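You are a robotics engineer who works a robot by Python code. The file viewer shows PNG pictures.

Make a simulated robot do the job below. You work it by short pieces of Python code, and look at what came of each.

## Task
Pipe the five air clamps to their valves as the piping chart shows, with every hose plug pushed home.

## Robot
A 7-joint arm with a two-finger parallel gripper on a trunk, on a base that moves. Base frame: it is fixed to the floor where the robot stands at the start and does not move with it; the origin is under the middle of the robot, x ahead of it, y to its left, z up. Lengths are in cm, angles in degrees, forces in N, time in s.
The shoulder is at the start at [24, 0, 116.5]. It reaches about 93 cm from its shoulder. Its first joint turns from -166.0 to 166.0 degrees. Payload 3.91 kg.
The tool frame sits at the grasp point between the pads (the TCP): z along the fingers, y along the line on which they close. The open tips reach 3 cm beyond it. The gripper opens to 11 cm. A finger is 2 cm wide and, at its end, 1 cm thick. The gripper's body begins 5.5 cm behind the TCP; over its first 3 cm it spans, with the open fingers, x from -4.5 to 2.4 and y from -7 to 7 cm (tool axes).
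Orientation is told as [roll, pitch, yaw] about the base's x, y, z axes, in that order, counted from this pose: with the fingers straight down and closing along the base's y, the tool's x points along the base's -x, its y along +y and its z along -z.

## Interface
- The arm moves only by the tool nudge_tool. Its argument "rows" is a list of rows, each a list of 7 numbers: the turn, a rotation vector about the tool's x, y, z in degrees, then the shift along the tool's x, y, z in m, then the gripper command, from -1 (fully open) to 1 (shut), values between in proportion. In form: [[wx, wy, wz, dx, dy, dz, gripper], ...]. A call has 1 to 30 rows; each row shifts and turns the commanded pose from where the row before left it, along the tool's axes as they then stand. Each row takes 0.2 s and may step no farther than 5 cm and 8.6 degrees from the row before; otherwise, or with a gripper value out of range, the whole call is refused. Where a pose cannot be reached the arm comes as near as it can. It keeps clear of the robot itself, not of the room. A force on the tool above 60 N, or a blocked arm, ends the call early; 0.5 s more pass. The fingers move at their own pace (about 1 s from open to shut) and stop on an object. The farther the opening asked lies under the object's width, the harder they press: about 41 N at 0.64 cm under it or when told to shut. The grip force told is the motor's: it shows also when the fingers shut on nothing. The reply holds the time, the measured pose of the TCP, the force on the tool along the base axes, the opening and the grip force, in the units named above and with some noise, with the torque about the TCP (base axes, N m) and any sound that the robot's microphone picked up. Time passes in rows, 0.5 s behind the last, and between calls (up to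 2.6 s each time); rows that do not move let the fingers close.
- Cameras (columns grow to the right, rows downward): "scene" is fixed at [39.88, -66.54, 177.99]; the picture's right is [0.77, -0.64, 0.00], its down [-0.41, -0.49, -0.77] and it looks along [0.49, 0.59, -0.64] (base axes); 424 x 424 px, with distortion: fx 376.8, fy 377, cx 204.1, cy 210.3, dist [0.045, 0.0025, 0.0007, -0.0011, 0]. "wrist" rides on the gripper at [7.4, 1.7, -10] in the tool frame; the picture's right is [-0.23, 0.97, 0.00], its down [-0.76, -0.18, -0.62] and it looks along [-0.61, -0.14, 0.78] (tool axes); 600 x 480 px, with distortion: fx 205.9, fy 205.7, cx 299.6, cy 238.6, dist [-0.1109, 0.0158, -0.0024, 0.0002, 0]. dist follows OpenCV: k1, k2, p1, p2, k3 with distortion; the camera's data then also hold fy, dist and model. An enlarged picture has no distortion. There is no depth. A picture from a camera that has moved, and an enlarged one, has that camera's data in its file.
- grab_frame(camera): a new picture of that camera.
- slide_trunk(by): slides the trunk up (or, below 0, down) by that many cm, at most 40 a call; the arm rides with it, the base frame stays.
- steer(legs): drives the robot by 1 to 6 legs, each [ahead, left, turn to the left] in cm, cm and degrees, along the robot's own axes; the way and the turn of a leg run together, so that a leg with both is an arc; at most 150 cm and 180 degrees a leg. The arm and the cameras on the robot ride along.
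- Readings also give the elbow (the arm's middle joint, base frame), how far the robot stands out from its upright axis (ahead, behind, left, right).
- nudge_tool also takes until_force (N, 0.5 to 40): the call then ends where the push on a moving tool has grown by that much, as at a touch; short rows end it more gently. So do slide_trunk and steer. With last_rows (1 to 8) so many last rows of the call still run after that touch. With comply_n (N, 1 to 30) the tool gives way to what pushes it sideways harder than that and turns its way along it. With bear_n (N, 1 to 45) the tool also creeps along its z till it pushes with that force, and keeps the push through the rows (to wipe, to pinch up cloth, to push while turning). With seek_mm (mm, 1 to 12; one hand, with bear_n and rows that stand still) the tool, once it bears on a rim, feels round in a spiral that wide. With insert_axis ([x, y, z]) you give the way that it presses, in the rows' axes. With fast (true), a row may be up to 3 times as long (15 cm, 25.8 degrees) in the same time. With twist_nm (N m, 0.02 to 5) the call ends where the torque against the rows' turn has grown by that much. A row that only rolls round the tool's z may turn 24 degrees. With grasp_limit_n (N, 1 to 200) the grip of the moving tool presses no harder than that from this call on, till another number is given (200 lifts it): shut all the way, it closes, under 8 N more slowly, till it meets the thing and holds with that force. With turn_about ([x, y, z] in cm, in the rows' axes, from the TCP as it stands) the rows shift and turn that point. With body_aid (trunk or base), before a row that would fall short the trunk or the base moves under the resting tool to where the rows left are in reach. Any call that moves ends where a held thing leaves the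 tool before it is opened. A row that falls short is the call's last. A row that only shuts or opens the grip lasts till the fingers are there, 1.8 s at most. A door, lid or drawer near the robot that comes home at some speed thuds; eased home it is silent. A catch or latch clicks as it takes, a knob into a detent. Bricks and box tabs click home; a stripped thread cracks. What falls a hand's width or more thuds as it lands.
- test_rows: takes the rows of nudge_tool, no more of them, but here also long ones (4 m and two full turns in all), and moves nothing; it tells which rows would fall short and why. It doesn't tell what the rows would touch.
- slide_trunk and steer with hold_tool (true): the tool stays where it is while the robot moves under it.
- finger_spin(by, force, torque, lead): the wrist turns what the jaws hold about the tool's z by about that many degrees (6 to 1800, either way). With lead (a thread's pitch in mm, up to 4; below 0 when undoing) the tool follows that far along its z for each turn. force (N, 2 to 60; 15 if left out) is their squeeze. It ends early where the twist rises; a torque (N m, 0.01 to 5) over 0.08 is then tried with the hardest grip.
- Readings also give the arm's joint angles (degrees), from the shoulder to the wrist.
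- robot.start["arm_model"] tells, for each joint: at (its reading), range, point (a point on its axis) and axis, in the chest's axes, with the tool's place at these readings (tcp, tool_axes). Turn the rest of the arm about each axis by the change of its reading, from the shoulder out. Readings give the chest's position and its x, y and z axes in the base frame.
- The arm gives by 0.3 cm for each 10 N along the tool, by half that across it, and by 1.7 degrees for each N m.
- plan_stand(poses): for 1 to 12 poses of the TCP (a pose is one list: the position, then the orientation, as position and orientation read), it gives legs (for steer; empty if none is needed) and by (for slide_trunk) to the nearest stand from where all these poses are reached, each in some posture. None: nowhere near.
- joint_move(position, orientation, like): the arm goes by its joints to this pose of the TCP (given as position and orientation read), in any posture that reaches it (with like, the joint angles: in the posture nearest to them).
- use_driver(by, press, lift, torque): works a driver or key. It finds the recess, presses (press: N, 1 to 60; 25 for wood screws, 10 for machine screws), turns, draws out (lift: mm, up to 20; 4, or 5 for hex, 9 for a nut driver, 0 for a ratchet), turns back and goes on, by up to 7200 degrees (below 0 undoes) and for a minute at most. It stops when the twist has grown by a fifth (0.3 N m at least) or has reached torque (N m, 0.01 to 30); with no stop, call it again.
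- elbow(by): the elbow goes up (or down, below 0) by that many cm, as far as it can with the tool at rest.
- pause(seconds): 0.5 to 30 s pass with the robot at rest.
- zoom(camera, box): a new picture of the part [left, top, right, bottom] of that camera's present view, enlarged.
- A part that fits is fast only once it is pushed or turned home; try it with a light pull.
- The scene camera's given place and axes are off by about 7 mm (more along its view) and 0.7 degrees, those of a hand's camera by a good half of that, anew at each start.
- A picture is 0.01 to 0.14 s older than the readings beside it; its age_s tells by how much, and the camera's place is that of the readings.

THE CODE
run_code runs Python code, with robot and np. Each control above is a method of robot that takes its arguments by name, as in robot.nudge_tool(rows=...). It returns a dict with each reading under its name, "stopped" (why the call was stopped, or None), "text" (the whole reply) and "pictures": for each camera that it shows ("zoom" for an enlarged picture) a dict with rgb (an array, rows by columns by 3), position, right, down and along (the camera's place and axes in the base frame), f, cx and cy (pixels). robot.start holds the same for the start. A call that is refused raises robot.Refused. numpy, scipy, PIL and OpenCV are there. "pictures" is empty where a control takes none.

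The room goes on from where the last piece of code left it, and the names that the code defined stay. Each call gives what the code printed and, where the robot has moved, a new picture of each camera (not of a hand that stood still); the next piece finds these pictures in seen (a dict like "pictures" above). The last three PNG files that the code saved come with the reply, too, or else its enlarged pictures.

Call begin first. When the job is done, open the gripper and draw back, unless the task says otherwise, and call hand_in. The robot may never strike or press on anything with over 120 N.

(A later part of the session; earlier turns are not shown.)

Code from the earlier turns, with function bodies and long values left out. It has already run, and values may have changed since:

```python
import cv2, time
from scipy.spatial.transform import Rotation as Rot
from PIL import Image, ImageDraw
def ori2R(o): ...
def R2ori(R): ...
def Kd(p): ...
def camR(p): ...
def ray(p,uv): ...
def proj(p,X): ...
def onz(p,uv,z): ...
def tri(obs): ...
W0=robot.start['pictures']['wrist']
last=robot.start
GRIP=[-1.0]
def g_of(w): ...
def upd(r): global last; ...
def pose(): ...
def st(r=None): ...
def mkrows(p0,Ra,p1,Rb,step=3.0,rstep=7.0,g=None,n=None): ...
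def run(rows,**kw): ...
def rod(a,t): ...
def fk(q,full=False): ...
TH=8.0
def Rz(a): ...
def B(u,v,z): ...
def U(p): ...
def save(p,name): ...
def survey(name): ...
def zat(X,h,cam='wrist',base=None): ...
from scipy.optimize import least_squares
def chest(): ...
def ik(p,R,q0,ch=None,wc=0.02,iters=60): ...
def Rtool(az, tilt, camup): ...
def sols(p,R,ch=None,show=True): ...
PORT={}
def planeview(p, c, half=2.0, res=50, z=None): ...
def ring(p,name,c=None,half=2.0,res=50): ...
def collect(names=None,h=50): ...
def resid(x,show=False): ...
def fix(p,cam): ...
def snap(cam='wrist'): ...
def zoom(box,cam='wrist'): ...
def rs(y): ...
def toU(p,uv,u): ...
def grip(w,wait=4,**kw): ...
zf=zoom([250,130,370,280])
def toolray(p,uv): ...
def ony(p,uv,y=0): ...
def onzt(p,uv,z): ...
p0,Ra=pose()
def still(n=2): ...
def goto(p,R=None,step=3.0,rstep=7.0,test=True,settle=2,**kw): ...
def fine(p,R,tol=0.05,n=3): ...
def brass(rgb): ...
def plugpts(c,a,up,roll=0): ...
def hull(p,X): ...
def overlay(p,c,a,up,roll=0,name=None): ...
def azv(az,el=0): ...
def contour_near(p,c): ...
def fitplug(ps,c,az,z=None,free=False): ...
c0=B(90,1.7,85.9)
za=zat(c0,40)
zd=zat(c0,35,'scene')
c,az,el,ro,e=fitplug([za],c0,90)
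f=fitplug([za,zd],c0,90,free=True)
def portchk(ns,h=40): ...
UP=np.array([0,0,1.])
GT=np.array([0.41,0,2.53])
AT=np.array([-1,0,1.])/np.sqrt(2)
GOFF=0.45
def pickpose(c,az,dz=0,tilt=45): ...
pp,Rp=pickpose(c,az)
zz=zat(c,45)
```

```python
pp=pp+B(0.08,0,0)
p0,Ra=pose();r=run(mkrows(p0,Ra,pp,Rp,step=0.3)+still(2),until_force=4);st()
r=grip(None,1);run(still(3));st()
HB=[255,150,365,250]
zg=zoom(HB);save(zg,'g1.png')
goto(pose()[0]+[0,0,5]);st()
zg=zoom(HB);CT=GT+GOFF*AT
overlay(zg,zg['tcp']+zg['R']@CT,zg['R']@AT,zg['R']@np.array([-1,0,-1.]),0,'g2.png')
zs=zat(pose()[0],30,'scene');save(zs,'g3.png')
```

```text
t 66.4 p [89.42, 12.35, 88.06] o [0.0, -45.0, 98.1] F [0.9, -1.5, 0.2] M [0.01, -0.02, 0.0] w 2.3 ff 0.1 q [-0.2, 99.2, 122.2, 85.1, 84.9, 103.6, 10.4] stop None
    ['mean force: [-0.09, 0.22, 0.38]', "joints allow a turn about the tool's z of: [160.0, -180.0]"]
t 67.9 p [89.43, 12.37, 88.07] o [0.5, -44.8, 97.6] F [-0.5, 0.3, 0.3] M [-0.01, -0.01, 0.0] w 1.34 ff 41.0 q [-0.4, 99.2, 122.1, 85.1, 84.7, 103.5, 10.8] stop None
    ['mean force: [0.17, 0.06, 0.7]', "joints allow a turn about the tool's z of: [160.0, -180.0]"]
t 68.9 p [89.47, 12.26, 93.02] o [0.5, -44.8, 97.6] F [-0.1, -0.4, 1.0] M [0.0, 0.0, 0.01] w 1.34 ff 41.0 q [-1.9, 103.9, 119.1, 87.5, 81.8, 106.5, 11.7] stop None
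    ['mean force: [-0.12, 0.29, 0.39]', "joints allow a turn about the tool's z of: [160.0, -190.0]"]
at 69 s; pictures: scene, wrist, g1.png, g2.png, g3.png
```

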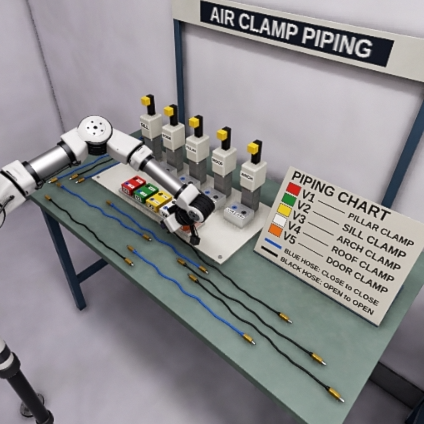

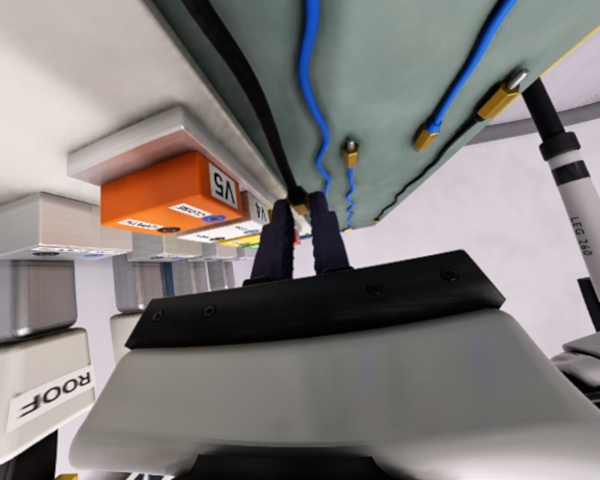

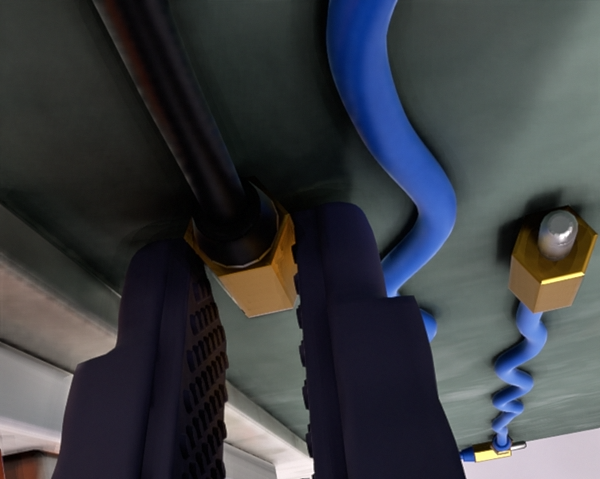

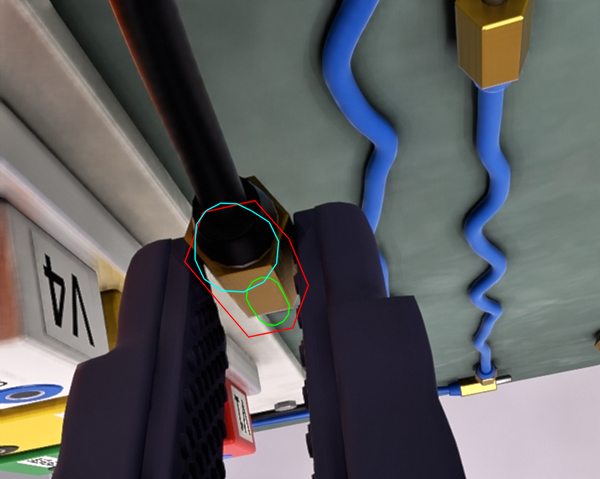

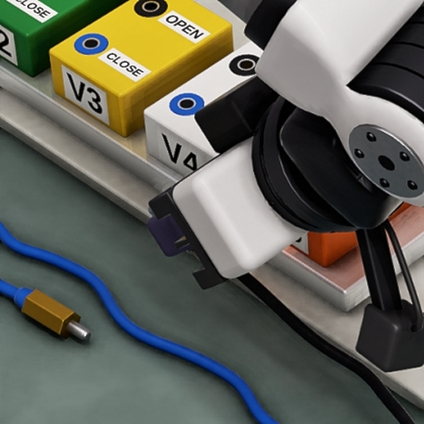

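```python
def gopt(X,R,pt=None,step=2.0,rstep=6.0,test=True,settle=2,**kw):
    # move so that tool point pt goes straight to X
    pt=GT if pt is None else pt
    p0,Ra=pose();X0=p0+Ra@pt;X=np.array(X,float)
    rv=Rot.from_matrix(Ra.T@R).as_rotvec()
    n=max(1,int(np.ceil(max(np.linalg.norm(X-X0)/step,np.degrees(np.linalg.norm(rv))/rstep))))
    rows=[];pp,RR=p0,Ra
    for i in range(1,n+1):
        Rn=Ra@Rot.from_rotvec(rv*i/n).as_matrix();pn=X0+(X-X0)*i/n-Rn@pt
        rows+=mkrows(pp,RR,pn,Rn,n=1);pp,RR=pn,Rn
    if test:
        t=robot.test_rows(rows=rows[:30])['text']
        if not t.startswith('every row'): raise RuntimeError(t)
    r=run(rows+still(settle),**kw)
    if r['stopped'] and 'until_force' not in kw: st();raise RuntimeError(r['stopped'])
    return r
gopt(B(90,-3,99),Rtool(90,25,False));st()
gopt(B(90,-6,101),Rtool(-90,45,True));st()
zg=zoom(HB);save(zg,'g2.png')
zs=zat(pose()[0]+B(0,-8,0),75,'scene');save(zs,'g3.png')
```

```text
t 70.3 p [89.57, 8.87, 101.63] o [0.0, -25.0, 98.0] F [0.2, -0.1, -0.1] M [0.02, -0.02, 0.01] w 1.34 ff 41.7 q [-10.7, 110.6, 104.6, 93.1, 75.1, 99.7, 12.8] stop None
    ['mean force: [0.2, -0.15, -0.44]', "joints allow a turn about the tool's z of: [160.0, -190.0]"]
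t 73.6 p [89.75, 8.59, 102.46] o [-0.1, 44.9, 98.2] F [0.2, 0.9, -0.5] M [0.05, 0.04, 0.05] w 1.34 ff 41.1 q [-46.2, 83.2, 84.6, 112.3, 73.9, 57.1, 29.4] stop None
    ['mean force: [0.09, -0.02, -0.59]', "joints allow a turn about the tool's z of: [140.0, -250.0]"]
at 74 s; pictures: scene, wrist, g2.png, g3.png
```

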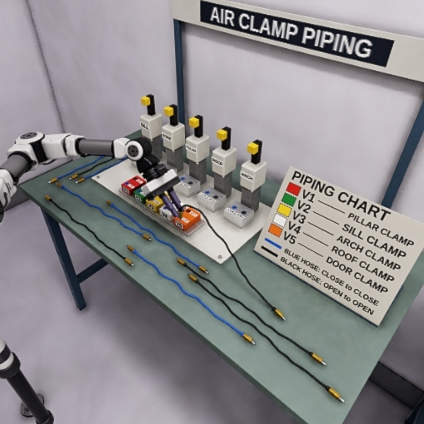

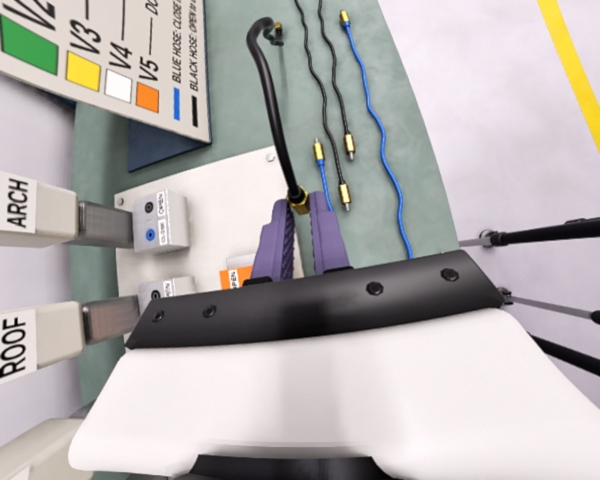

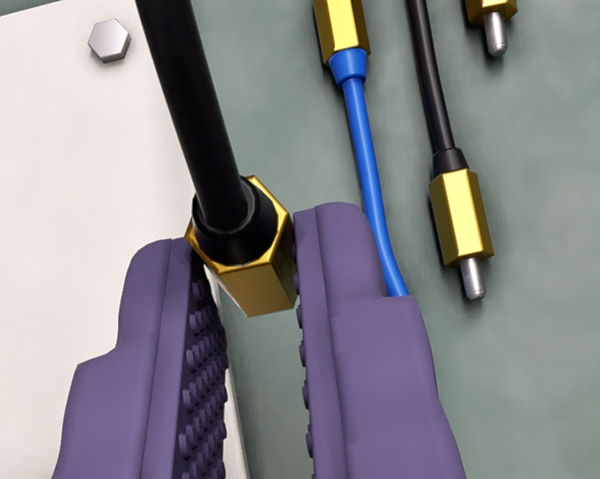

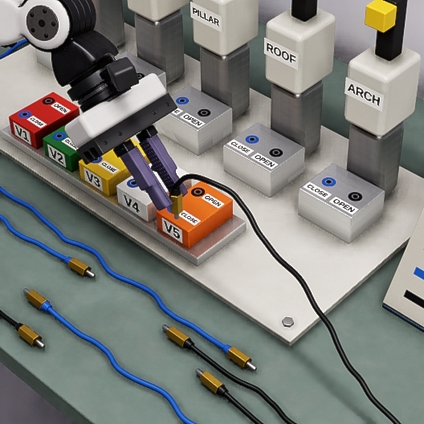

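```python
def handmodel(y):
    # y: centre xyz in tool frame, pitch dev, yaw dev, roll
    a=Rot.from_rotvec([0,np.radians(y[3]),0]).apply(AT);a=a+np.array([0,np.radians(y[4]),0]);a/=np.linalg.norm(a)
    return np.array(y[:3]),a
def handpts(p,y):
    c,a=handmodel(y);return plugpts(p['tcp']+p['R']@c,p['R']@a,p['R']@np.array([-1,0,-1.]),y[5])
y0=np.r_[CT,0,0,0]
print(proj(zg,handpts(zg,y0)[0]))
def pnp(p,idx,uvs,y0=y0):
    f=lambda y:np.r_[(proj(p,handpts(p,y)[0][idx])-np.array(uvs)).ravel()/1.5,y[1]/0.05,y[4]/1.5]
    s=least_squares(f,y0);return s.x,s.fun
Rins=Rtool(0,45,True)
gopt(B(106,-3,99),Rtool(-20,45,True));st()
gopt(PORT['ROOFo']+[0,0,6],Rins);st()
zg2=zoom(HB);save(zg2,'g2.png')
zs=zat(PORT['ROOFo']+[0,0,4],35,'scene');save(zs,'g3.png')
```

```text
[[310.29 278.78]
 [294.67 321.75]
 [249.89 330.88]
 [221.29 297.48]
 [236.81 255.22]
 [281.03 245.66]
 [291.15 231.14]
 [272.43 282.4 ]
 [219.14 293.64]
 [185.37 254.2 ]
 [203.94 203.94]
 [256.44 192.12]]
t 76.4 p [103.28, 12.28, 100.39] o [-0.4, 44.9, 167.5] F [0.6, 0.2, 0.0] M [0.04, -0.02, 0.03] w 1.34 ff 41.0 q [-35.0, 90.3, 92.0, 107.5, 129.3, 63.0, -62.3] stop None
    ['mean force: [0.45, 0.13, -0.65]', "joints allow a turn about the tool's z of: [260.0, -150.0]"]
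t 78.0 p [110.7, 14.72, 98.17] o [0.5, 45.3, -171.3] F [0.5, -0.1, 0.1] M [0.04, 0.02, -0.02] w 1.34 ff 41.4 q [-25.1, 87.7, 93.0, 90.1, 135.3, 70.3, -74.3] stop None
    ['mean force: [0.48, -0.31, -0.87]', "joints allow a turn about the tool's z of: [270.0, -120.0]"]
at 78 s; pictures: scene, wrist, g2.png, g3.png
```

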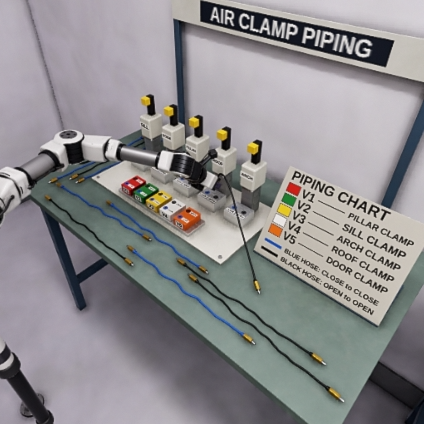

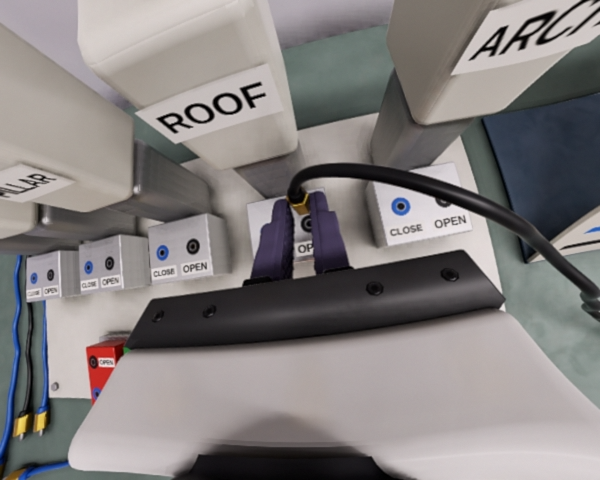

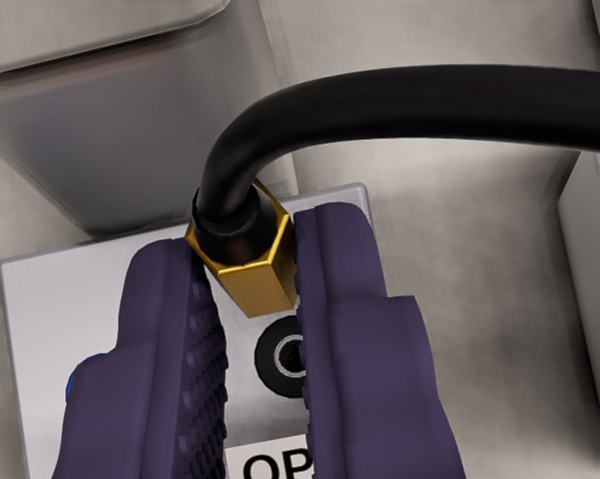

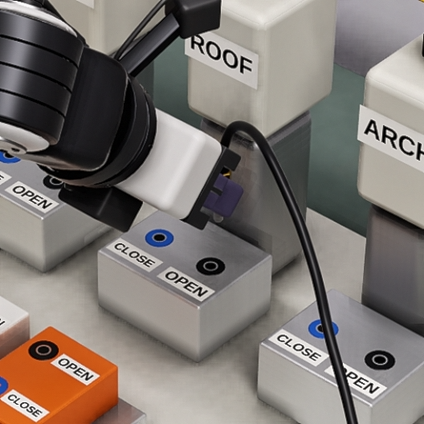

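```python
Image.fromarray(zg2['rgb'][150:350,160:360]).resize((1000,1000),Image.BICUBIC).save('g1.png')
y,f=pnp(zg2,[1,2,7,8,6,9,11],[(293,307),(247,317),(270,264),(217,276),(293,217),(186,236),(254,176)]);print(y,f)
c,a=handmodel(y);print('tip',c+2.5*a,'nominal',CT+2.5*AT)
im=overlay(zg2,zg2['tcp']+zg2['R']@c,zg2['R']@a,zg2['R']@np.array([-1,0,-1.]),y[5],'g2.png')
portchk(['ARCHc','PILLARc','PILLARo'])
```

```text
[ 0.36  0.02  3.07 -0.27 -0.33  0.86] [-0.54  0.55  0.46 -0.5   0.46  0.96  0.55 -0.13 -1.98 -1.25 -0.64  0.29  1.56  0.11  0.32 -0.22]
tip [-1.42  0.    4.83] nominal [-1.68  0.    4.62]
ARCHc [-0.08 -0.02  0.  ]
PILLARc [-0.06 -0.08  0.  ]
PILLARo [-0.06 -0.08  0.  ]
at 78 s; pictures: g1.png, g2.png
```

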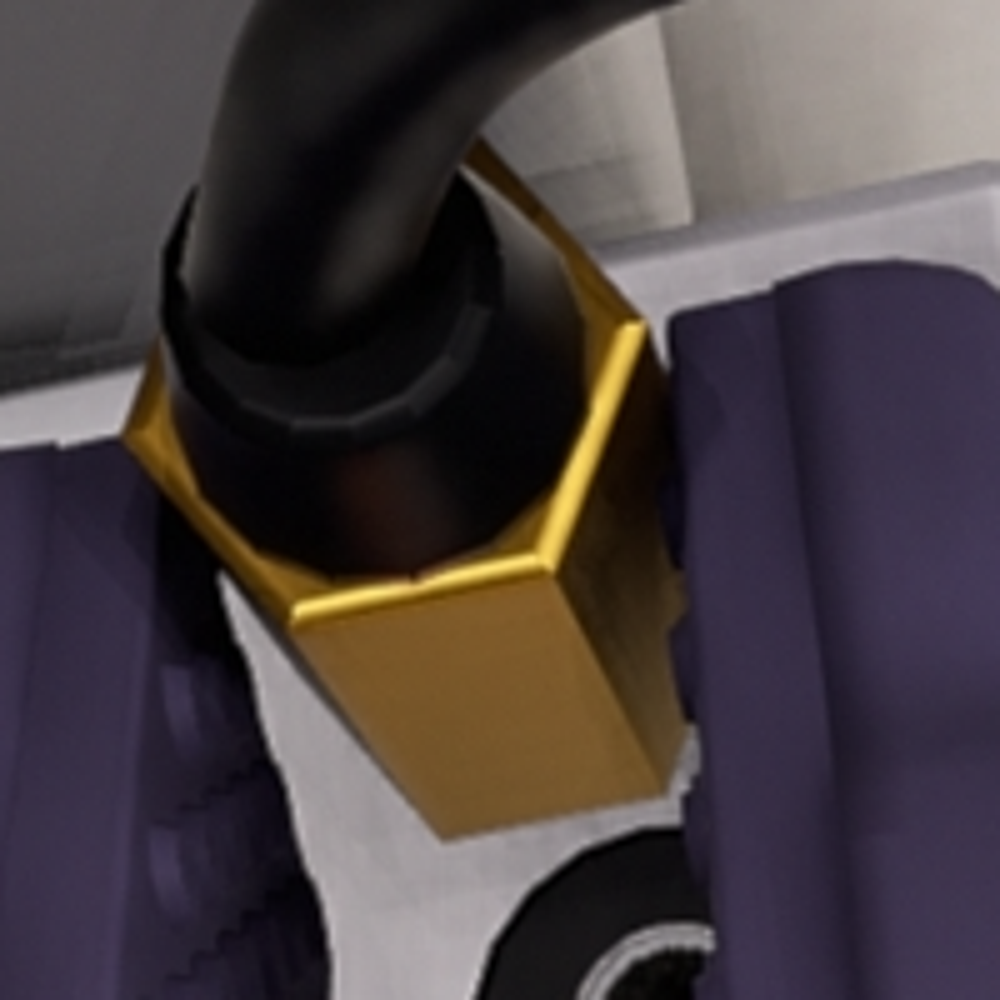

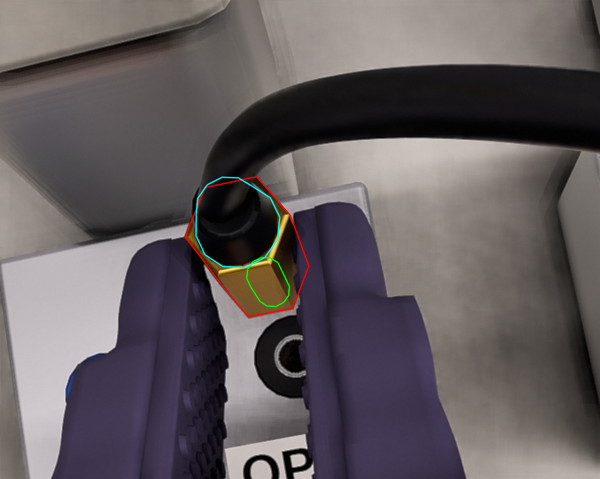

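```python
TIP=c+2.5*a
def tipw(): p,R=pose();return p+R@TIP
tgt=PORT['ROOFo']+B(-0.06,-0.06,0)
gopt(tgt+[0,0,0.5],Rins,TIP);fine(tgt+[0,0,0.5]-Rins@TIP,Rins);st();print(U(tipw()-tgt))
zg=zoom(HB);save(zg,'g1.png')
p0,Ra=pose();r=run(mkrows(p0,Ra,p0+[0,0,-2.0],Ra,step=0.1),until_force=6);st();print(U(tipw()-tgt))
zg=zoom(HB);save(zg,'g2.png')
```

```text
t 82.0 p [110.19, 14.71, 95.7] o [0.4, 45.1, -171.9] F [0.4, 0.4, -0.3] M [0.01, -0.01, 0.03] w 1.34 ff 41.1 q [-25.5, 85.6, 95.3, 90.7, 138.1, 68.7, -75.9] stop None
    ['mean force: [0.07, 0.17, -0.46]', "joints allow a turn about the tool's z of: [280.0, -120.0]"]
[0.07 0.02 0.63]
t 86.1 p [110.18, 14.66, 94.12] o [0.1, 45.7, -172.0] F [0.9, 1.0, 0.6] M [0.03, -0.05, -0.01] w 1.34 ff 40.9 q [-25.4, 84.5, 96.4, 90.5, 140.1, 68.1, -76.8] stop stopped in row 18: the force on the tool changed by as much as was asked; the commanded pose now lies on the row's line, as far along as the tool got
    ["joints allow a turn about the tool's z of: [280.0, -120.0]", "stopped in row 18: the force on the tool changed by as much as was asked; the commanded pose now lies on the row's line, as far along as the tool got"]
[ 0.1  -0.01 -0.93]
at 86 s; pictures: scene, wrist, g1.png, g2.png
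```

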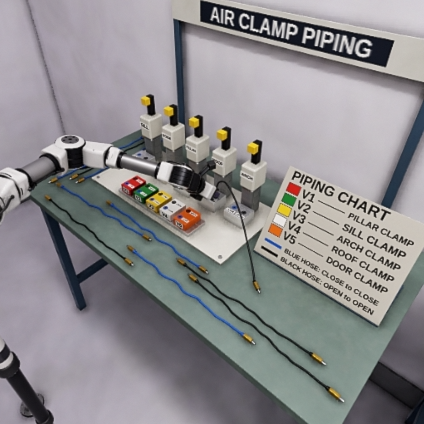

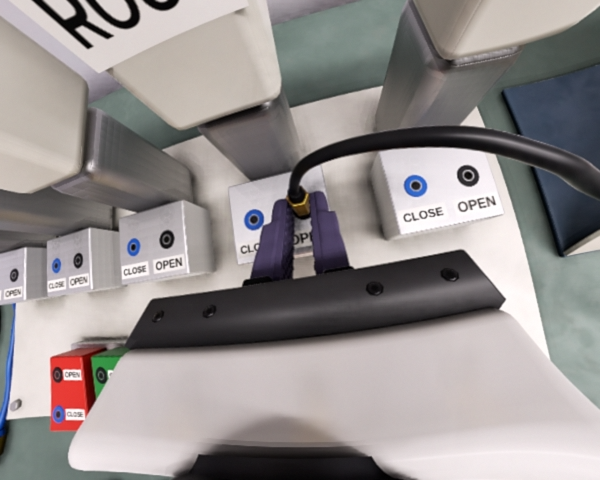

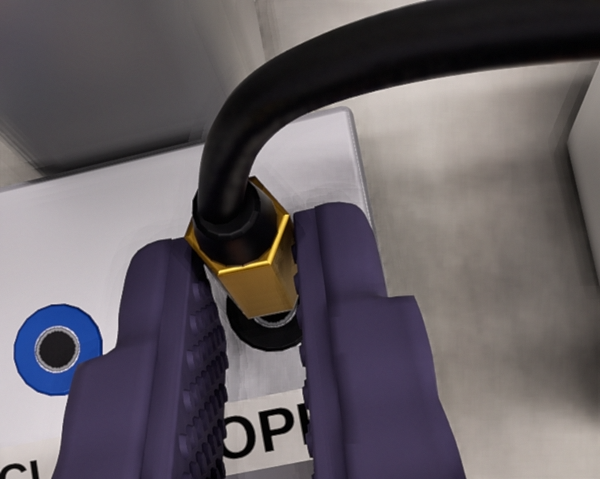

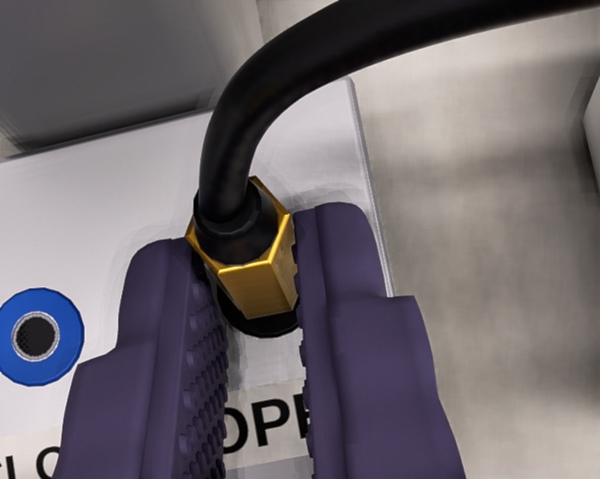

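```python
def dmove(d,n=1,settle=2,**kw):
    R=pose()[1];return run([[0,0,0,*map(float,R.T@np.array(d)/100/n),GRIP[0]]]*n+still(settle),**kw)
def sounds(r): return [l for l in r['text'].split('\n') if any(w in l.lower() for w in('click','sound','thud','heard','snap','crack'))]
def mf(r=None):
    r=r or last;return np.array(r.get('mean force',r['wrist_force']),float)
for i in range(10):
    r=dmove([0,0,-0.1],settle=3);print(U(tipw()-tgt),U(mf()),r['moment'],r['width'],sounds(r),r['stopped'])
    if mf()[2]>24 or sounds(r):break
zg=zoom(HB);save(zg,'g2.png')
```

```text
[ 0.09 -0.01 -0.93] [0.03 2.6  1.92] [0.13, -0.06, 0.08] 1.34 [] None
[ 0.08 -0.02 -0.93] [-0.02  3.22  3.64] [0.13, -0.09, 0.06] 1.34 [] None
[ 0.09 -0.01 -0.93] [0.23 3.37 5.24] [0.2, -0.12, 0.12] 1.34 [] None
[ 0.09 -0.01 -0.95] [-0.15  3.25  7.07] [0.16, -0.15, 0.04] 1.34 [] None
[ 0.04 -0.04 -0.85] [0.24 3.24 7.92] [0.19, -0.21, 0.02] 1.34 [] None
[ 0.03 -0.05 -0.87] [0.07 3.32 8.56] [0.16, -0.23, 0.07] 1.34 [] None
[ 0.04 -0.06 -0.9 ] [-1.84  3.16 10.27] [0.17, -0.19, 0.08] 1.34 [] None
[ 0.07 -0.02 -1.05] [-1.58  2.54 11.39] [0.15, -0.21, 0.09] 1.34 [] None
[ 0.06 -0.02 -1.06] [-0.49  3.01 11.41] [0.2, -0.29, 0.08] 1.34 [] None
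[ 0.09  0.04 -1.04] [-1.7   2.92 13.14] [0.17, -0.25, 0.04] 1.34 [] None
at 95 s; pictures: scene, wrist, g2.png
```

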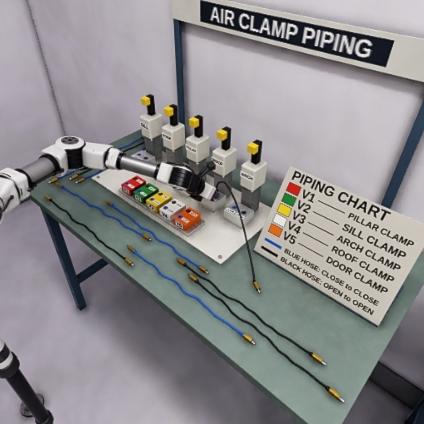

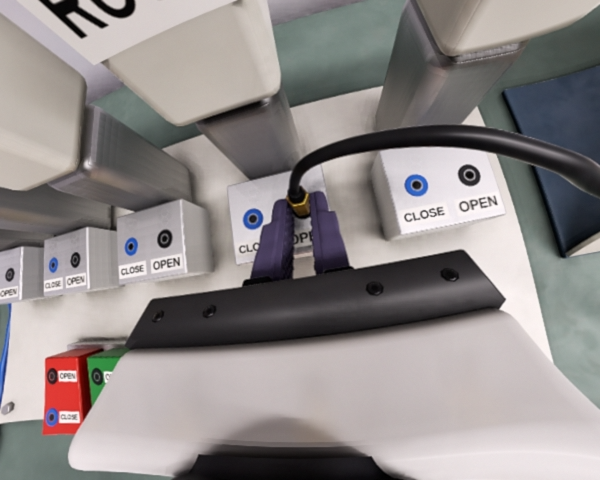

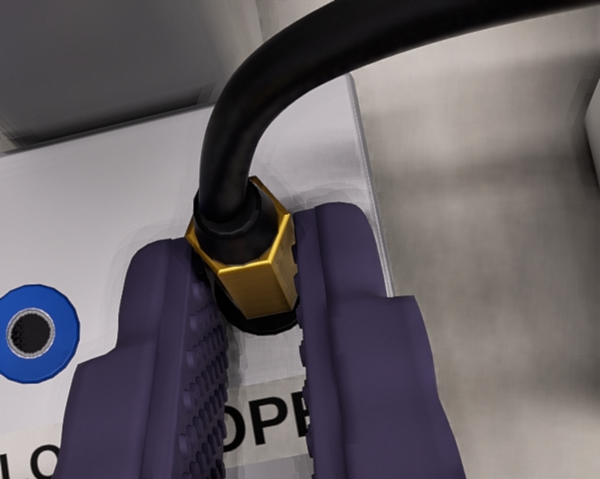

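```python
for i in range(12):
    f=mf();r=dmove([np.clip(f[0]*0.015,-.06,.06),np.clip(f[1]*0.015,-.06,.06),-0.12],settle=3);print(U(tipw()-tgt),U(mf()),r['moment'],r['orientation'],r['width'],sounds(r),r['stopped'])
    if mf()[2]>28 or sounds(r):break
print(r['text'])
zg=zoom(HB);save(zg,'g2.png')
```

```text
[ 0.   -0.01 -1.4 ] [1.55 1.65 9.63] [0.12, -0.32, 0.06] [0.4, 46.0, -171.8] 1.34 ['heard: snap'] None
time_s: 96.0
position: [110.06, 14.66, 93.64]
orientation: [0.4, 46.0, -171.8]
wrist_force: [0.8, 1.5, 9.6]
mean force: [1.31, 1.85, 9.63]
moment: [0.12, -0.32, 0.06]
width: 1.34
finger_force: 40.4
joint angles: [-25.5, 83.7, 96.7, 90.5, 141.4, 67.7, -77.5]
elbow: [73.09, 40.77, 112.45]
joints allow a turn about the tool's z of: [280.0, -120.0]
trunk travel left (down, up): [-68.2, 0.1]
robot x, y, heading: [17.78, 21.08, 8.4]
stands out: [93.2, 34.0, 34.0, 34.0]
chest position: [31.73, 22.63, 116.56]
chest axes: [[0.9896, 0.1437, 0.0009], [-0.1437, 0.9896, -0.0003], [-0.0009, 0.0002, 1.0]]
heard: snap
at 96 s; pictures: scene, wrist, g2.png
```

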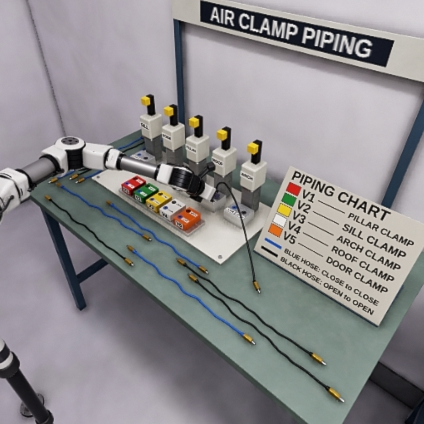

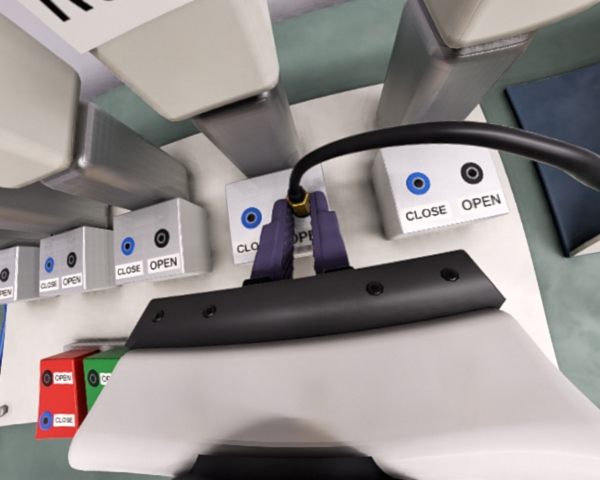

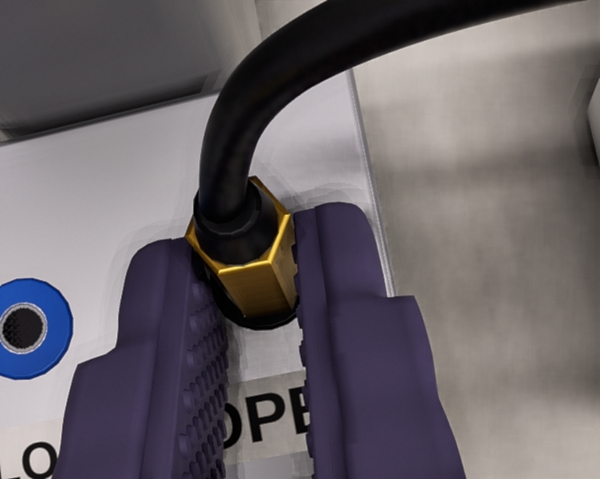

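```python
r=dmove([0,0,-0.3],n=2,settle=3);print(U(tipw()-tgt),U(mf()),sounds(r))
for i in range(12):
    r=dmove([0,0,0.3 if mf()[2]>4 else 0.12],settle=3);print(U(tipw()-tgt),U(mf()),sounds(r),r['stopped'])
    if mf()[2]<-4:break
r=dmove([0,0,-0.2],settle=3);print(U(tipw()-tgt),U(mf()))
grip(2.6,3);st()
p0,Ra=pose();goto(p0-Ra[:,2]*5+[0,0,1.5]);st()
zs=zat(PORT['ROOFo']+[0,0,2],35,'scene');save(zs,'g3.png')
zg=zat(PORT['ROOFo']+[0,0,1],50);save(zg,'g2.png')
```

```text
[ 0.01 -0.   -1.42] [ 0.17  2.77 12.21] []
[ 0.   -0.   -1.43] [0.4  3.27 7.95] [] None
[-0.01 -0.01 -1.43] [0.32 2.98 3.32] [] None
[-0.01  0.   -1.43] [0.51 3.   1.32] [] None
[-0.01  0.   -1.43] [2.05 2.01 0.02] [] None
[-0.02  0.01 -1.42] [ 0.66  0.95 -3.02] [] None
[-0.07  0.07 -1.39] [-0.13  1.71 -7.57] [] None
[-0.06  0.07 -1.39] [-0.08  2.57 -4.29]
t 105.2 p [110.05, 14.72, 93.68] o [0.1, 45.2, -172.0] F [-0.1, -0.5, 0.6] M [0.03, 0.0, -0.04] w 2.66 ff 0.0 q [-25.3, 83.9, 96.4, 90.0, 140.0, 68.0, -76.6] stop None
    ['mean force: [-0.19, 0.41, -0.27]', "joints allow a turn about the tool's z of: [280.0, -120.0]"]
t 106.3 p [106.7, 14.03, 98.74] o [0.2, 45.2, -171.7] F [-0.2, -0.4, -0.7] M [0.0, 0.0, 0.0] w 2.66 ff 0.0 q [-28.2, 87.6, 93.0, 99.4, 136.9, 74.8, -78.3] stop None
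    ['mean force: [-0.4, -0.22, 0.21]', "joints allow a turn about the tool's z of: [270.0, -120.0]"]
at 106 s; pictures: scene, wrist, g3.png, g2.png
```

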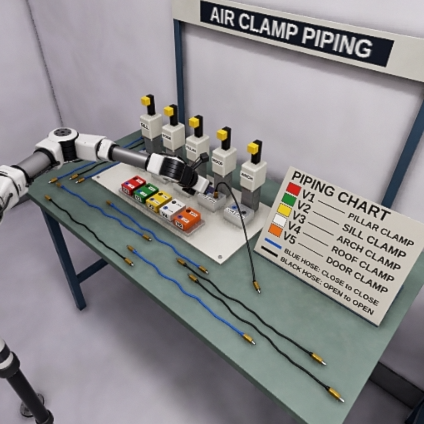

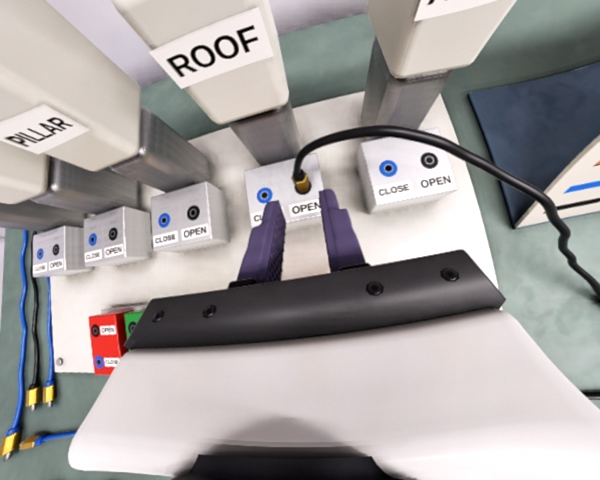

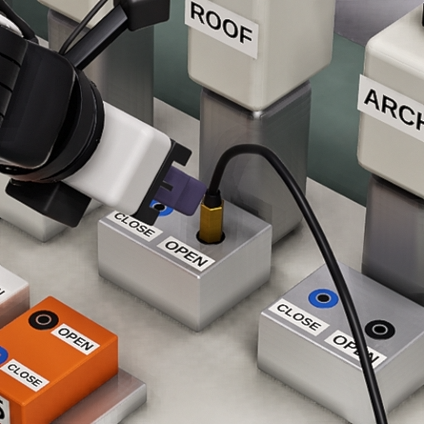

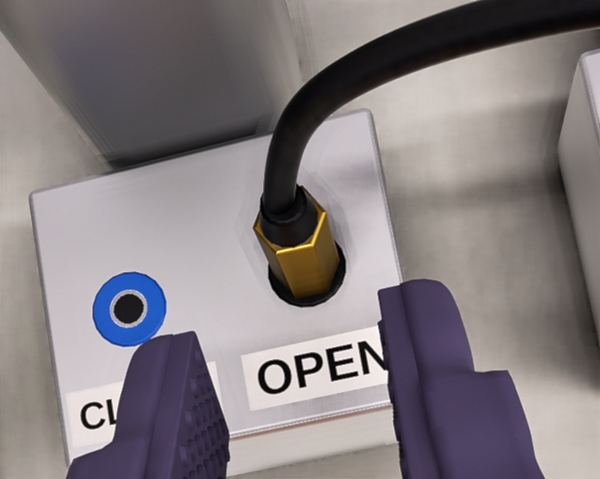

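```python
DONE=['ROOFo']
BOX={'table':([71,-72,80],[141,72,85.1]),'valves':([95.1,-4,85],[102.8,32,90.4]),'chart':([106,-70,85],[124,-22,92]),'chart2':([109,-70,85],[124,-22,102]),'chart3':([113,-70,85],[124,-22,113]),
     'postL':([133,62,85],[141,72,170]),'postR':([133,-72,85],[141,-62,170]),'head':([133,-72,130],[141,72,170])}
for i in range(5):
    vc=40.35-13*i
    BOX[f'cl{i}']=([116.4,vc-3.2,85],[122.9,vc+3.2,107]);BOX[f'top{i}']=([114.3,vc-1.7,107],[121.5,vc+1.7,117]);BOX[f'blk{i}']=([110.4,vc-4.6,85],[116.5,vc+4.6,90.4])
HP=[((x_,y_,z_),0.0,'body') for x_ in(-4.5,-1,2.4) for y_ in(-7,-3.5,0,3.5,7) for z_ in(-5.5,-8.5)]+[((8.5,1.9,-11.4),2.7,'cam'),((5,1,-11),1.5,'cam'),((0,0,-11),4.6,'flange'),((0,0,-15),4.8,'flange')]
def clear(q,ch=None):
    cp,cR=ch or chest();P,R,axs,pts=fk(q,True);P=cR@P+cp;R=cR@R;pts=pts@cR.T+cp
    L=[(P+R@np.array(a),r_,n) for a,r_,n in HP]
    for t in np.linspace(0,1,7): L+=[(pts[1]+(pts[3]-pts[1])*t,6,'upper'),(pts[3]+(pts[5]-pts[3])*t,5,'fore')]
    L+=[(pts[5],6,'wrist')]
    X=U(np.array([l[0] for l in L]));rr=np.array([l[1] for l in L]);best=(99,)
    bx=dict(BOX)
    for k in DONE: c_=U(PORT[k]);bx['plug'+k]=(c_+[-.7,-.7,0],c_+[.7,.7,3.3])
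    for n,(lo,hi) in bx.items():
        d=np.linalg.norm(np.maximum(np.maximum(np.array(lo)-X,X-np.array(hi)),0),axis=1)-rr;i=d.argmin()
        if d[i]<best[0]:best=(round(float(d[i]),1),L[i][2],n)
    return best
def sim(wps,ch=None,q=None,show=True):
    # wps: list of (tool point place, R); follows in steps with least joint motion
    q=np.array(last['joint angles'] if q is None else q,float);cp,cR=ch or chest();P,R=fk(q);R=cR@R;X0=cR@P+cp+R@GT;out=[]
    for X,Rb in wps:
        rv=Rot.from_matrix(R.T@Rb).as_rotvec();n=max(2,int(max(np.linalg.norm(X-X0)/3,np.degrees(np.linalg.norm(rv))/10)));mm=99;cc=(99,);ee=0
        for i in range(1,n+1):
            Rn=R@Rot.from_rotvec(rv*i/n).as_matrix();q,e,m,pts=ik(X0+(X-X0)*i/n-Rn@GT,Rn,q,ch,wc=0.02,iters=14);mm=min(mm,m);ee=max(ee,e);cc=min(cc,clear(q,ch))
        if show:print('  sim',np.round(U(X)),np.round(q),'margin',round(mm),'err',round(ee,1),cc,'elb',np.round(U(pts[3])))
        X0,R=X,Rb;out.append((mm,ee,cc))
    return out
def chest_at(u,v,hd=0,z=116.5): return B(u,v,z)+14.0*azv(hd),Rz(TH+hd)
def base_to(u,v,hd=0,hold=False):
    for it in range(2):
        x_,y_,h=last['robot x, y, heading'];d=Rz(h).T@(B(u,v,0)-[x_,y_,0]);legs=[]
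        if np.hypot(*d[:2])>1.5:legs.append([float(d[0]),float(d[1]),0])
        if abs(TH+hd-h)>2:legs.append([0,0,float(TH+hd-h)])
        if not legs:break
        r=upd(robot.steer(legs=legs,**({'hold_tool':True} if hold else {})))
        if r['stopped']:print(r['stopped']);break
    x_,y_,h=last['robot x, y, heading'];print('base',U([x_,y_,0])[:2],round(h-TH,1))
def gpos(): p,R=pose();return p+R@GT
def inhand(name='ih.png',y0=y0):
    p=zoom(HB);m=brass(p['rgb']);roi=np.zeros_like(m);cv2.fillConvexPoly(roi,hull(p,handpts(p,y0)[0]).astype(np.int32),1)
    m=cv2.morphologyEx(m*cv2.dilate(roi,np.ones((91,91))),cv2.MORPH_OPEN,np.ones((2,2)))
    n_,lab,stt,_=cv2.connectedComponentsWithStats(m);m=np.isin(lab,[i for i in range(1,n_) if stt[i,4]>25])
    k=cv2.convexHull(np.argwhere(m)[:,::-1].astype(np.float32))[:,0]
    k=np.vstack([a+(b-a)*np.linspace(0,1,max(1,int(np.linalg.norm(b-a)/6)),endpoint=False)[:,None] for a,b in zip(k,np.roll(k,-1,0))])
    dist=cv2.distanceTransform((~m).astype(np.uint8),cv2.DIST_L2,3);k=k[dist[k[:,1].astype(int),k[:,0].astype(int)]<2]
    def res(y):
        h=hull(p,handpts(p,y)[0]);d=np.array([cv2.pointPolygonTest(h,(float(u),float(v)),True)-0.7 for u,v in k])
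        return np.r_[np.sign(d)*np.where(d>0,np.sqrt(np.log1p((d/1.5)**2)),2*np.sqrt(np.log1p((d/3)**2))),y[1]/0.04,y[4]/1.0,y[3]/3,((y[:3]-y0[:3])@AT)/0.15,y[5]/15]
    best=None
    for dx in(0,0.25,-0.25):
        for ro in(0,25,-25):
            s=least_squares(res,y0+np.r_[dx*.707,0,dx*.707,0,0,ro],x_scale=[.1,.1,.1,2,2,5],jac=lambda y:np.array([(res(y+d)-res(y-d))/(2*d.sum()) for d in np.diag([.01,.01,.01,.2,.2,.5])]).T,max_nfev=25)
            if best is None or s.cost<best.cost:best=s
    y=best.x;c_,a_=handmodel(y);overlay(p,p['tcp']+p['R']@c_,p['R']@a_,p['R']@np.array([-1,0,-1.]),y[5],name)
    print('inhand',y,'tip',c_+2.5*a_,'cost',round(best.cost/len(k),2));return y
_z=zoom;zoom=lambda box,cam='wrist':zg2
inhand();zoom=_z
gopt(B(100,6,106),Rtool(-20,30,True));st();print(clear(last['joint angles']))
c=B(88,30.7,85.82);pp,Rp=pickpose(c,90)
sim([(B(88,28,100),Rtool(-90,20,True)),(pp+Rp@GT+[0,0,9],Rp),(pp+Rp@GT,Rp),(B(88,24,100),Rtool(90,25,False)),(B(92,10,101),Rtool(-90,45,True)),(B(106,3,100),Rtool(-20,45,True)),(PORT['ROOFc']+[0,0,1.5],Rins)])
```

```text
inhand [ 0.36  0.02  3.04 -1.03  0.02 -0.03] tip [-1.44  0.02  4.77] cost 0.17
t 108.5 p [96.3, 20.28, 108.05] o [0.2, 30.1, 167.7] F [0.4, 0.5, 0.5] M [0.04, 0.0, -0.01] w 2.66 ff 0.1 q [-46.7, 94.6, 79.2, 113.1, 103.4, 77.3, -47.8] stop None
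    ['mean force: [-0.41, 0.06, 0.66]', "joints allow a turn about the tool's z of: [220.0, -140.0]"]
(13.3, 'cam', 'top3')
  sim [ 88.  28. 100.] [-77.  90.  83. 110.  71.  86.  57.] margin 29 err 0.0 (14.5, 'body', 'top2') elb [ 56.  52. 117.]
  sim [88. 30. 95.] [-48. 110. 112. 117. 100. 102.  25.] margin 13 err 0.0 (8.7, 'body', 'valves') elb [ 70.  41. 128.]
  sim [88. 30. 86.] [-43. 102. 122. 113. 107.  98.  20.] margin 14 err 0.0 (0.1, 'body', 'valves') elb [ 73.  40. 123.]
  sim [ 88.  24. 100.] [-54. 110.  95. 117.  87.  98.  30.] margin 14 err 0.0 (3.0, 'body', 'valves') elb [ 67.  43. 128.]
  sim [ 92.  10. 101.] [-63.  78.  81. 108.  65.  71.  49.] margin 18 err 0.0 (12.8, 'body', 'valves') elb [ 64.  48. 110.]
  sim [106.   3. 100.] [-44.  88.  90. 111. 127.  62. -56.] margin 32 err 0.0 (10.1, 'body', 'top2') elb [ 73.  40. 116.]
  sim [114.   3.  92.] [-31.  87.  99.  92. 138.  64. -76.] margin 26 err 0.0 (2.2, 'cam', 'top3') elb [ 77.  33. 114.]
at 108 s; pictures: scene, wrist, ih.png
```

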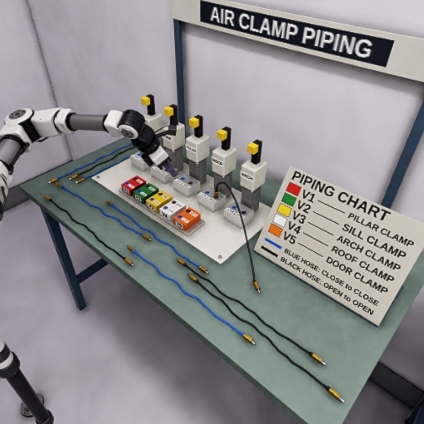

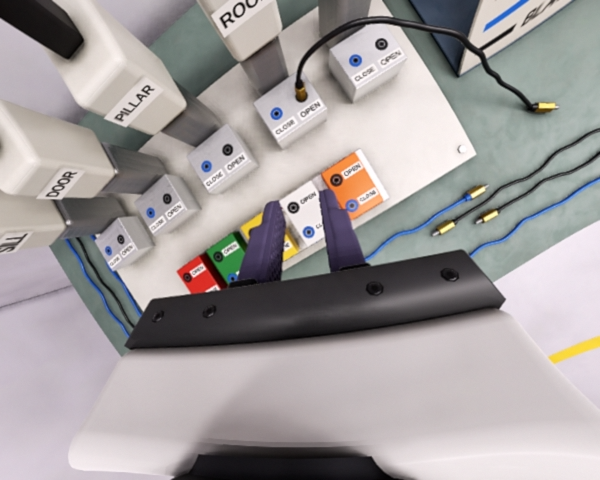

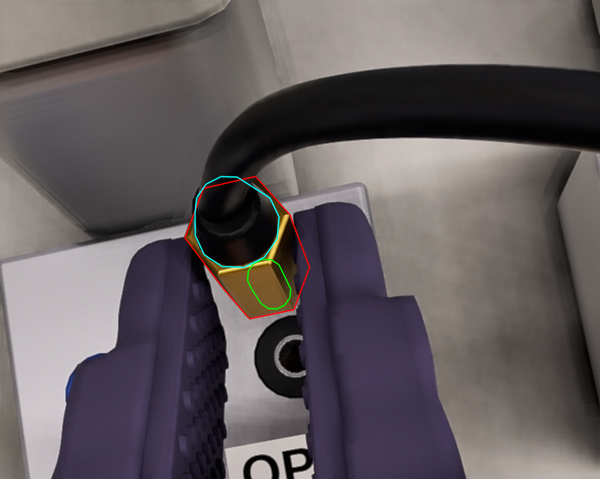

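```python
def locate(c,az,free=False,name='loc.png',h=40):
    za=zat(c,h);ps=[za]
    if free: ps.append(zat(c,35,'scene'))
    c,az,el,ro,e=fitplug(ps,c,az,free=free);print('plug',U(c),'az',round(az,1),'el',round(el,1),'roll',round(ro),'err',round(e,3))
    im=overlay(za,c,azv(az,el),UP,ro)
    if free: im=np.hstack([im[28:452],overlay(ps[1],c,azv(az,el),UP,ro)])
    save(im,name);return c,az
def lookpose(c,az,h=13):
    R=Rtool(az+180,20,True);return c+azv(az)*1.0+[0,0,h],R
def pick(c,az,w=2.4,tilt=45,up=9,camup=False):
    if camup:
        R=Rtool(az,tilt,True);pp=c-GOFF*azv(az)-np.array([0,0,0.68])-R@np.array([-0.88,0,3.0])
    else: pp,R=pickpose(c,az,tilt=tilt)
    if abs(last['width']-w)>0.15: grip(w,2)
    gopt(pp+[0,0,up],R,np.zeros(3));goto(pp+[0,0,1.6],R);fine(pp+[0,0,1.6],R,tol=0.07,n=2)
    p0,Ra=pose();r=run(mkrows(p0,Ra,pp+[0,0,0.4],R,step=0.3)+mkrows(pp+[0,0,0.4],R,pp+[0,0,-0.3],R,step=0.1),until_force=2.5)
    run(still(3));print('down',U(pose()[0]-pp),'touch' if r['stopped'] else 'no touch',U(mf()))
    return pp,R
def close(lift=5):
    grip(None,1);run(still(2));print('w',last['width'],U(mf()),sounds(last))
    if lift: goto(pose()[0]+[0,0,lift],step=1.5);print('w',last['width'],U(mf()),sounds(last))
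c=B(88,30.7,85.82)
gopt(*lookpose(c,90))
c,az=locate(c,90)
print(onzt(W0|{'tcp':np.array(robot.start['position']),'R':ori2R([0,0,0])},(150,296),-5.5),onzt(W0|{'tcp':np.array(robot.start['position']),'R':ori2R([0,0,0])},(465,250),-5.5))
```

```text
plug [88.04 30.61 85.82] az 89.5 el 0 roll 11 err 0.005
[ 2.35 -5.48 -5.5 ] [ 2.19  6.08 -5.5 ]
at 112 s; pictures: scene, wrist, loc.png
```

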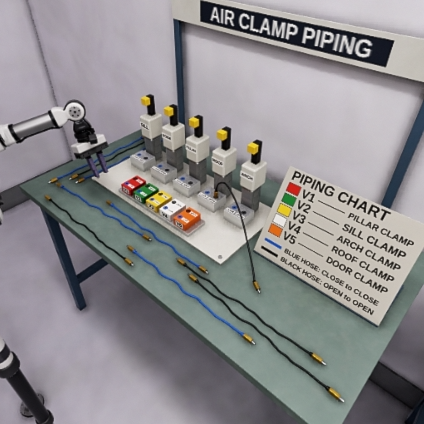

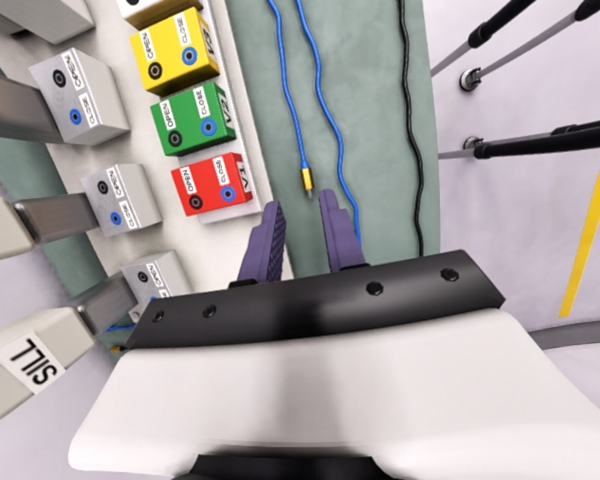

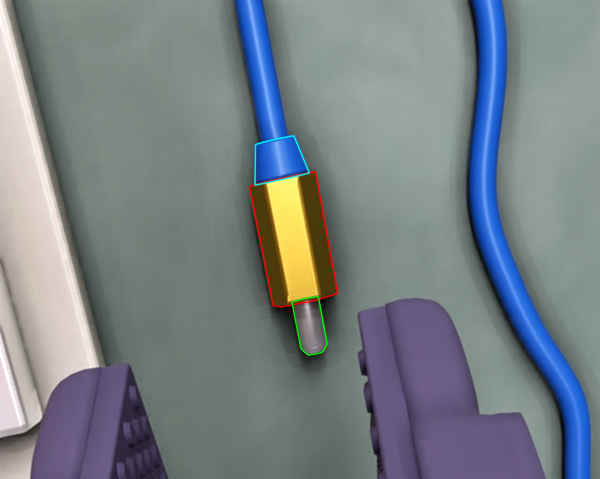

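```python
HP=[((x_,y_,z_),0.0,'body') for x_ in(-4.5,-1,2.4) for y_ in(-6.3,-3,0,3,6.3) for z_ in(-5.5,-8.5)]+HP[-4:]
pp,Rp=pick(c,87.5)
close()
gopt(B(88,24,100),Rtool(90,20,False));gopt(B(90,14,101),Rtool(-90,45,True));st()
y=inhand(y0=np.r_[0.2,0,2.95,0,0,0])
```

```text
down [ 0.13  0.05 -0.09] no touch [-0.62 -0.87  1.35]
w 1.33 [-1.12 -0.12  3.13] []
w 1.33 [-0.05  0.27  0.19] []
t 128.9 p [87.03, 28.65, 102.62] o [-0.1, 45.2, 97.8] F [-0.3, 0.1, -0.8] M [0.05, -0.02, 0.02] w 1.33 ff 41.8 q [-68.7, 75.2, 78.6, 109.7, 65.4, 76.6, 51.7] stop None
    ['mean force: [0.21, -0.31, -0.33]', "joints allow a turn about the tool's z of: [120.0, -270.0]"]
inhand [ 0.23 -0.    2.85  0.21 -0.57 -0.5 ] tip [-1.53 -0.03  4.63] cost 0.09
at 129 s; pictures: scene, wrist, ih.png
```

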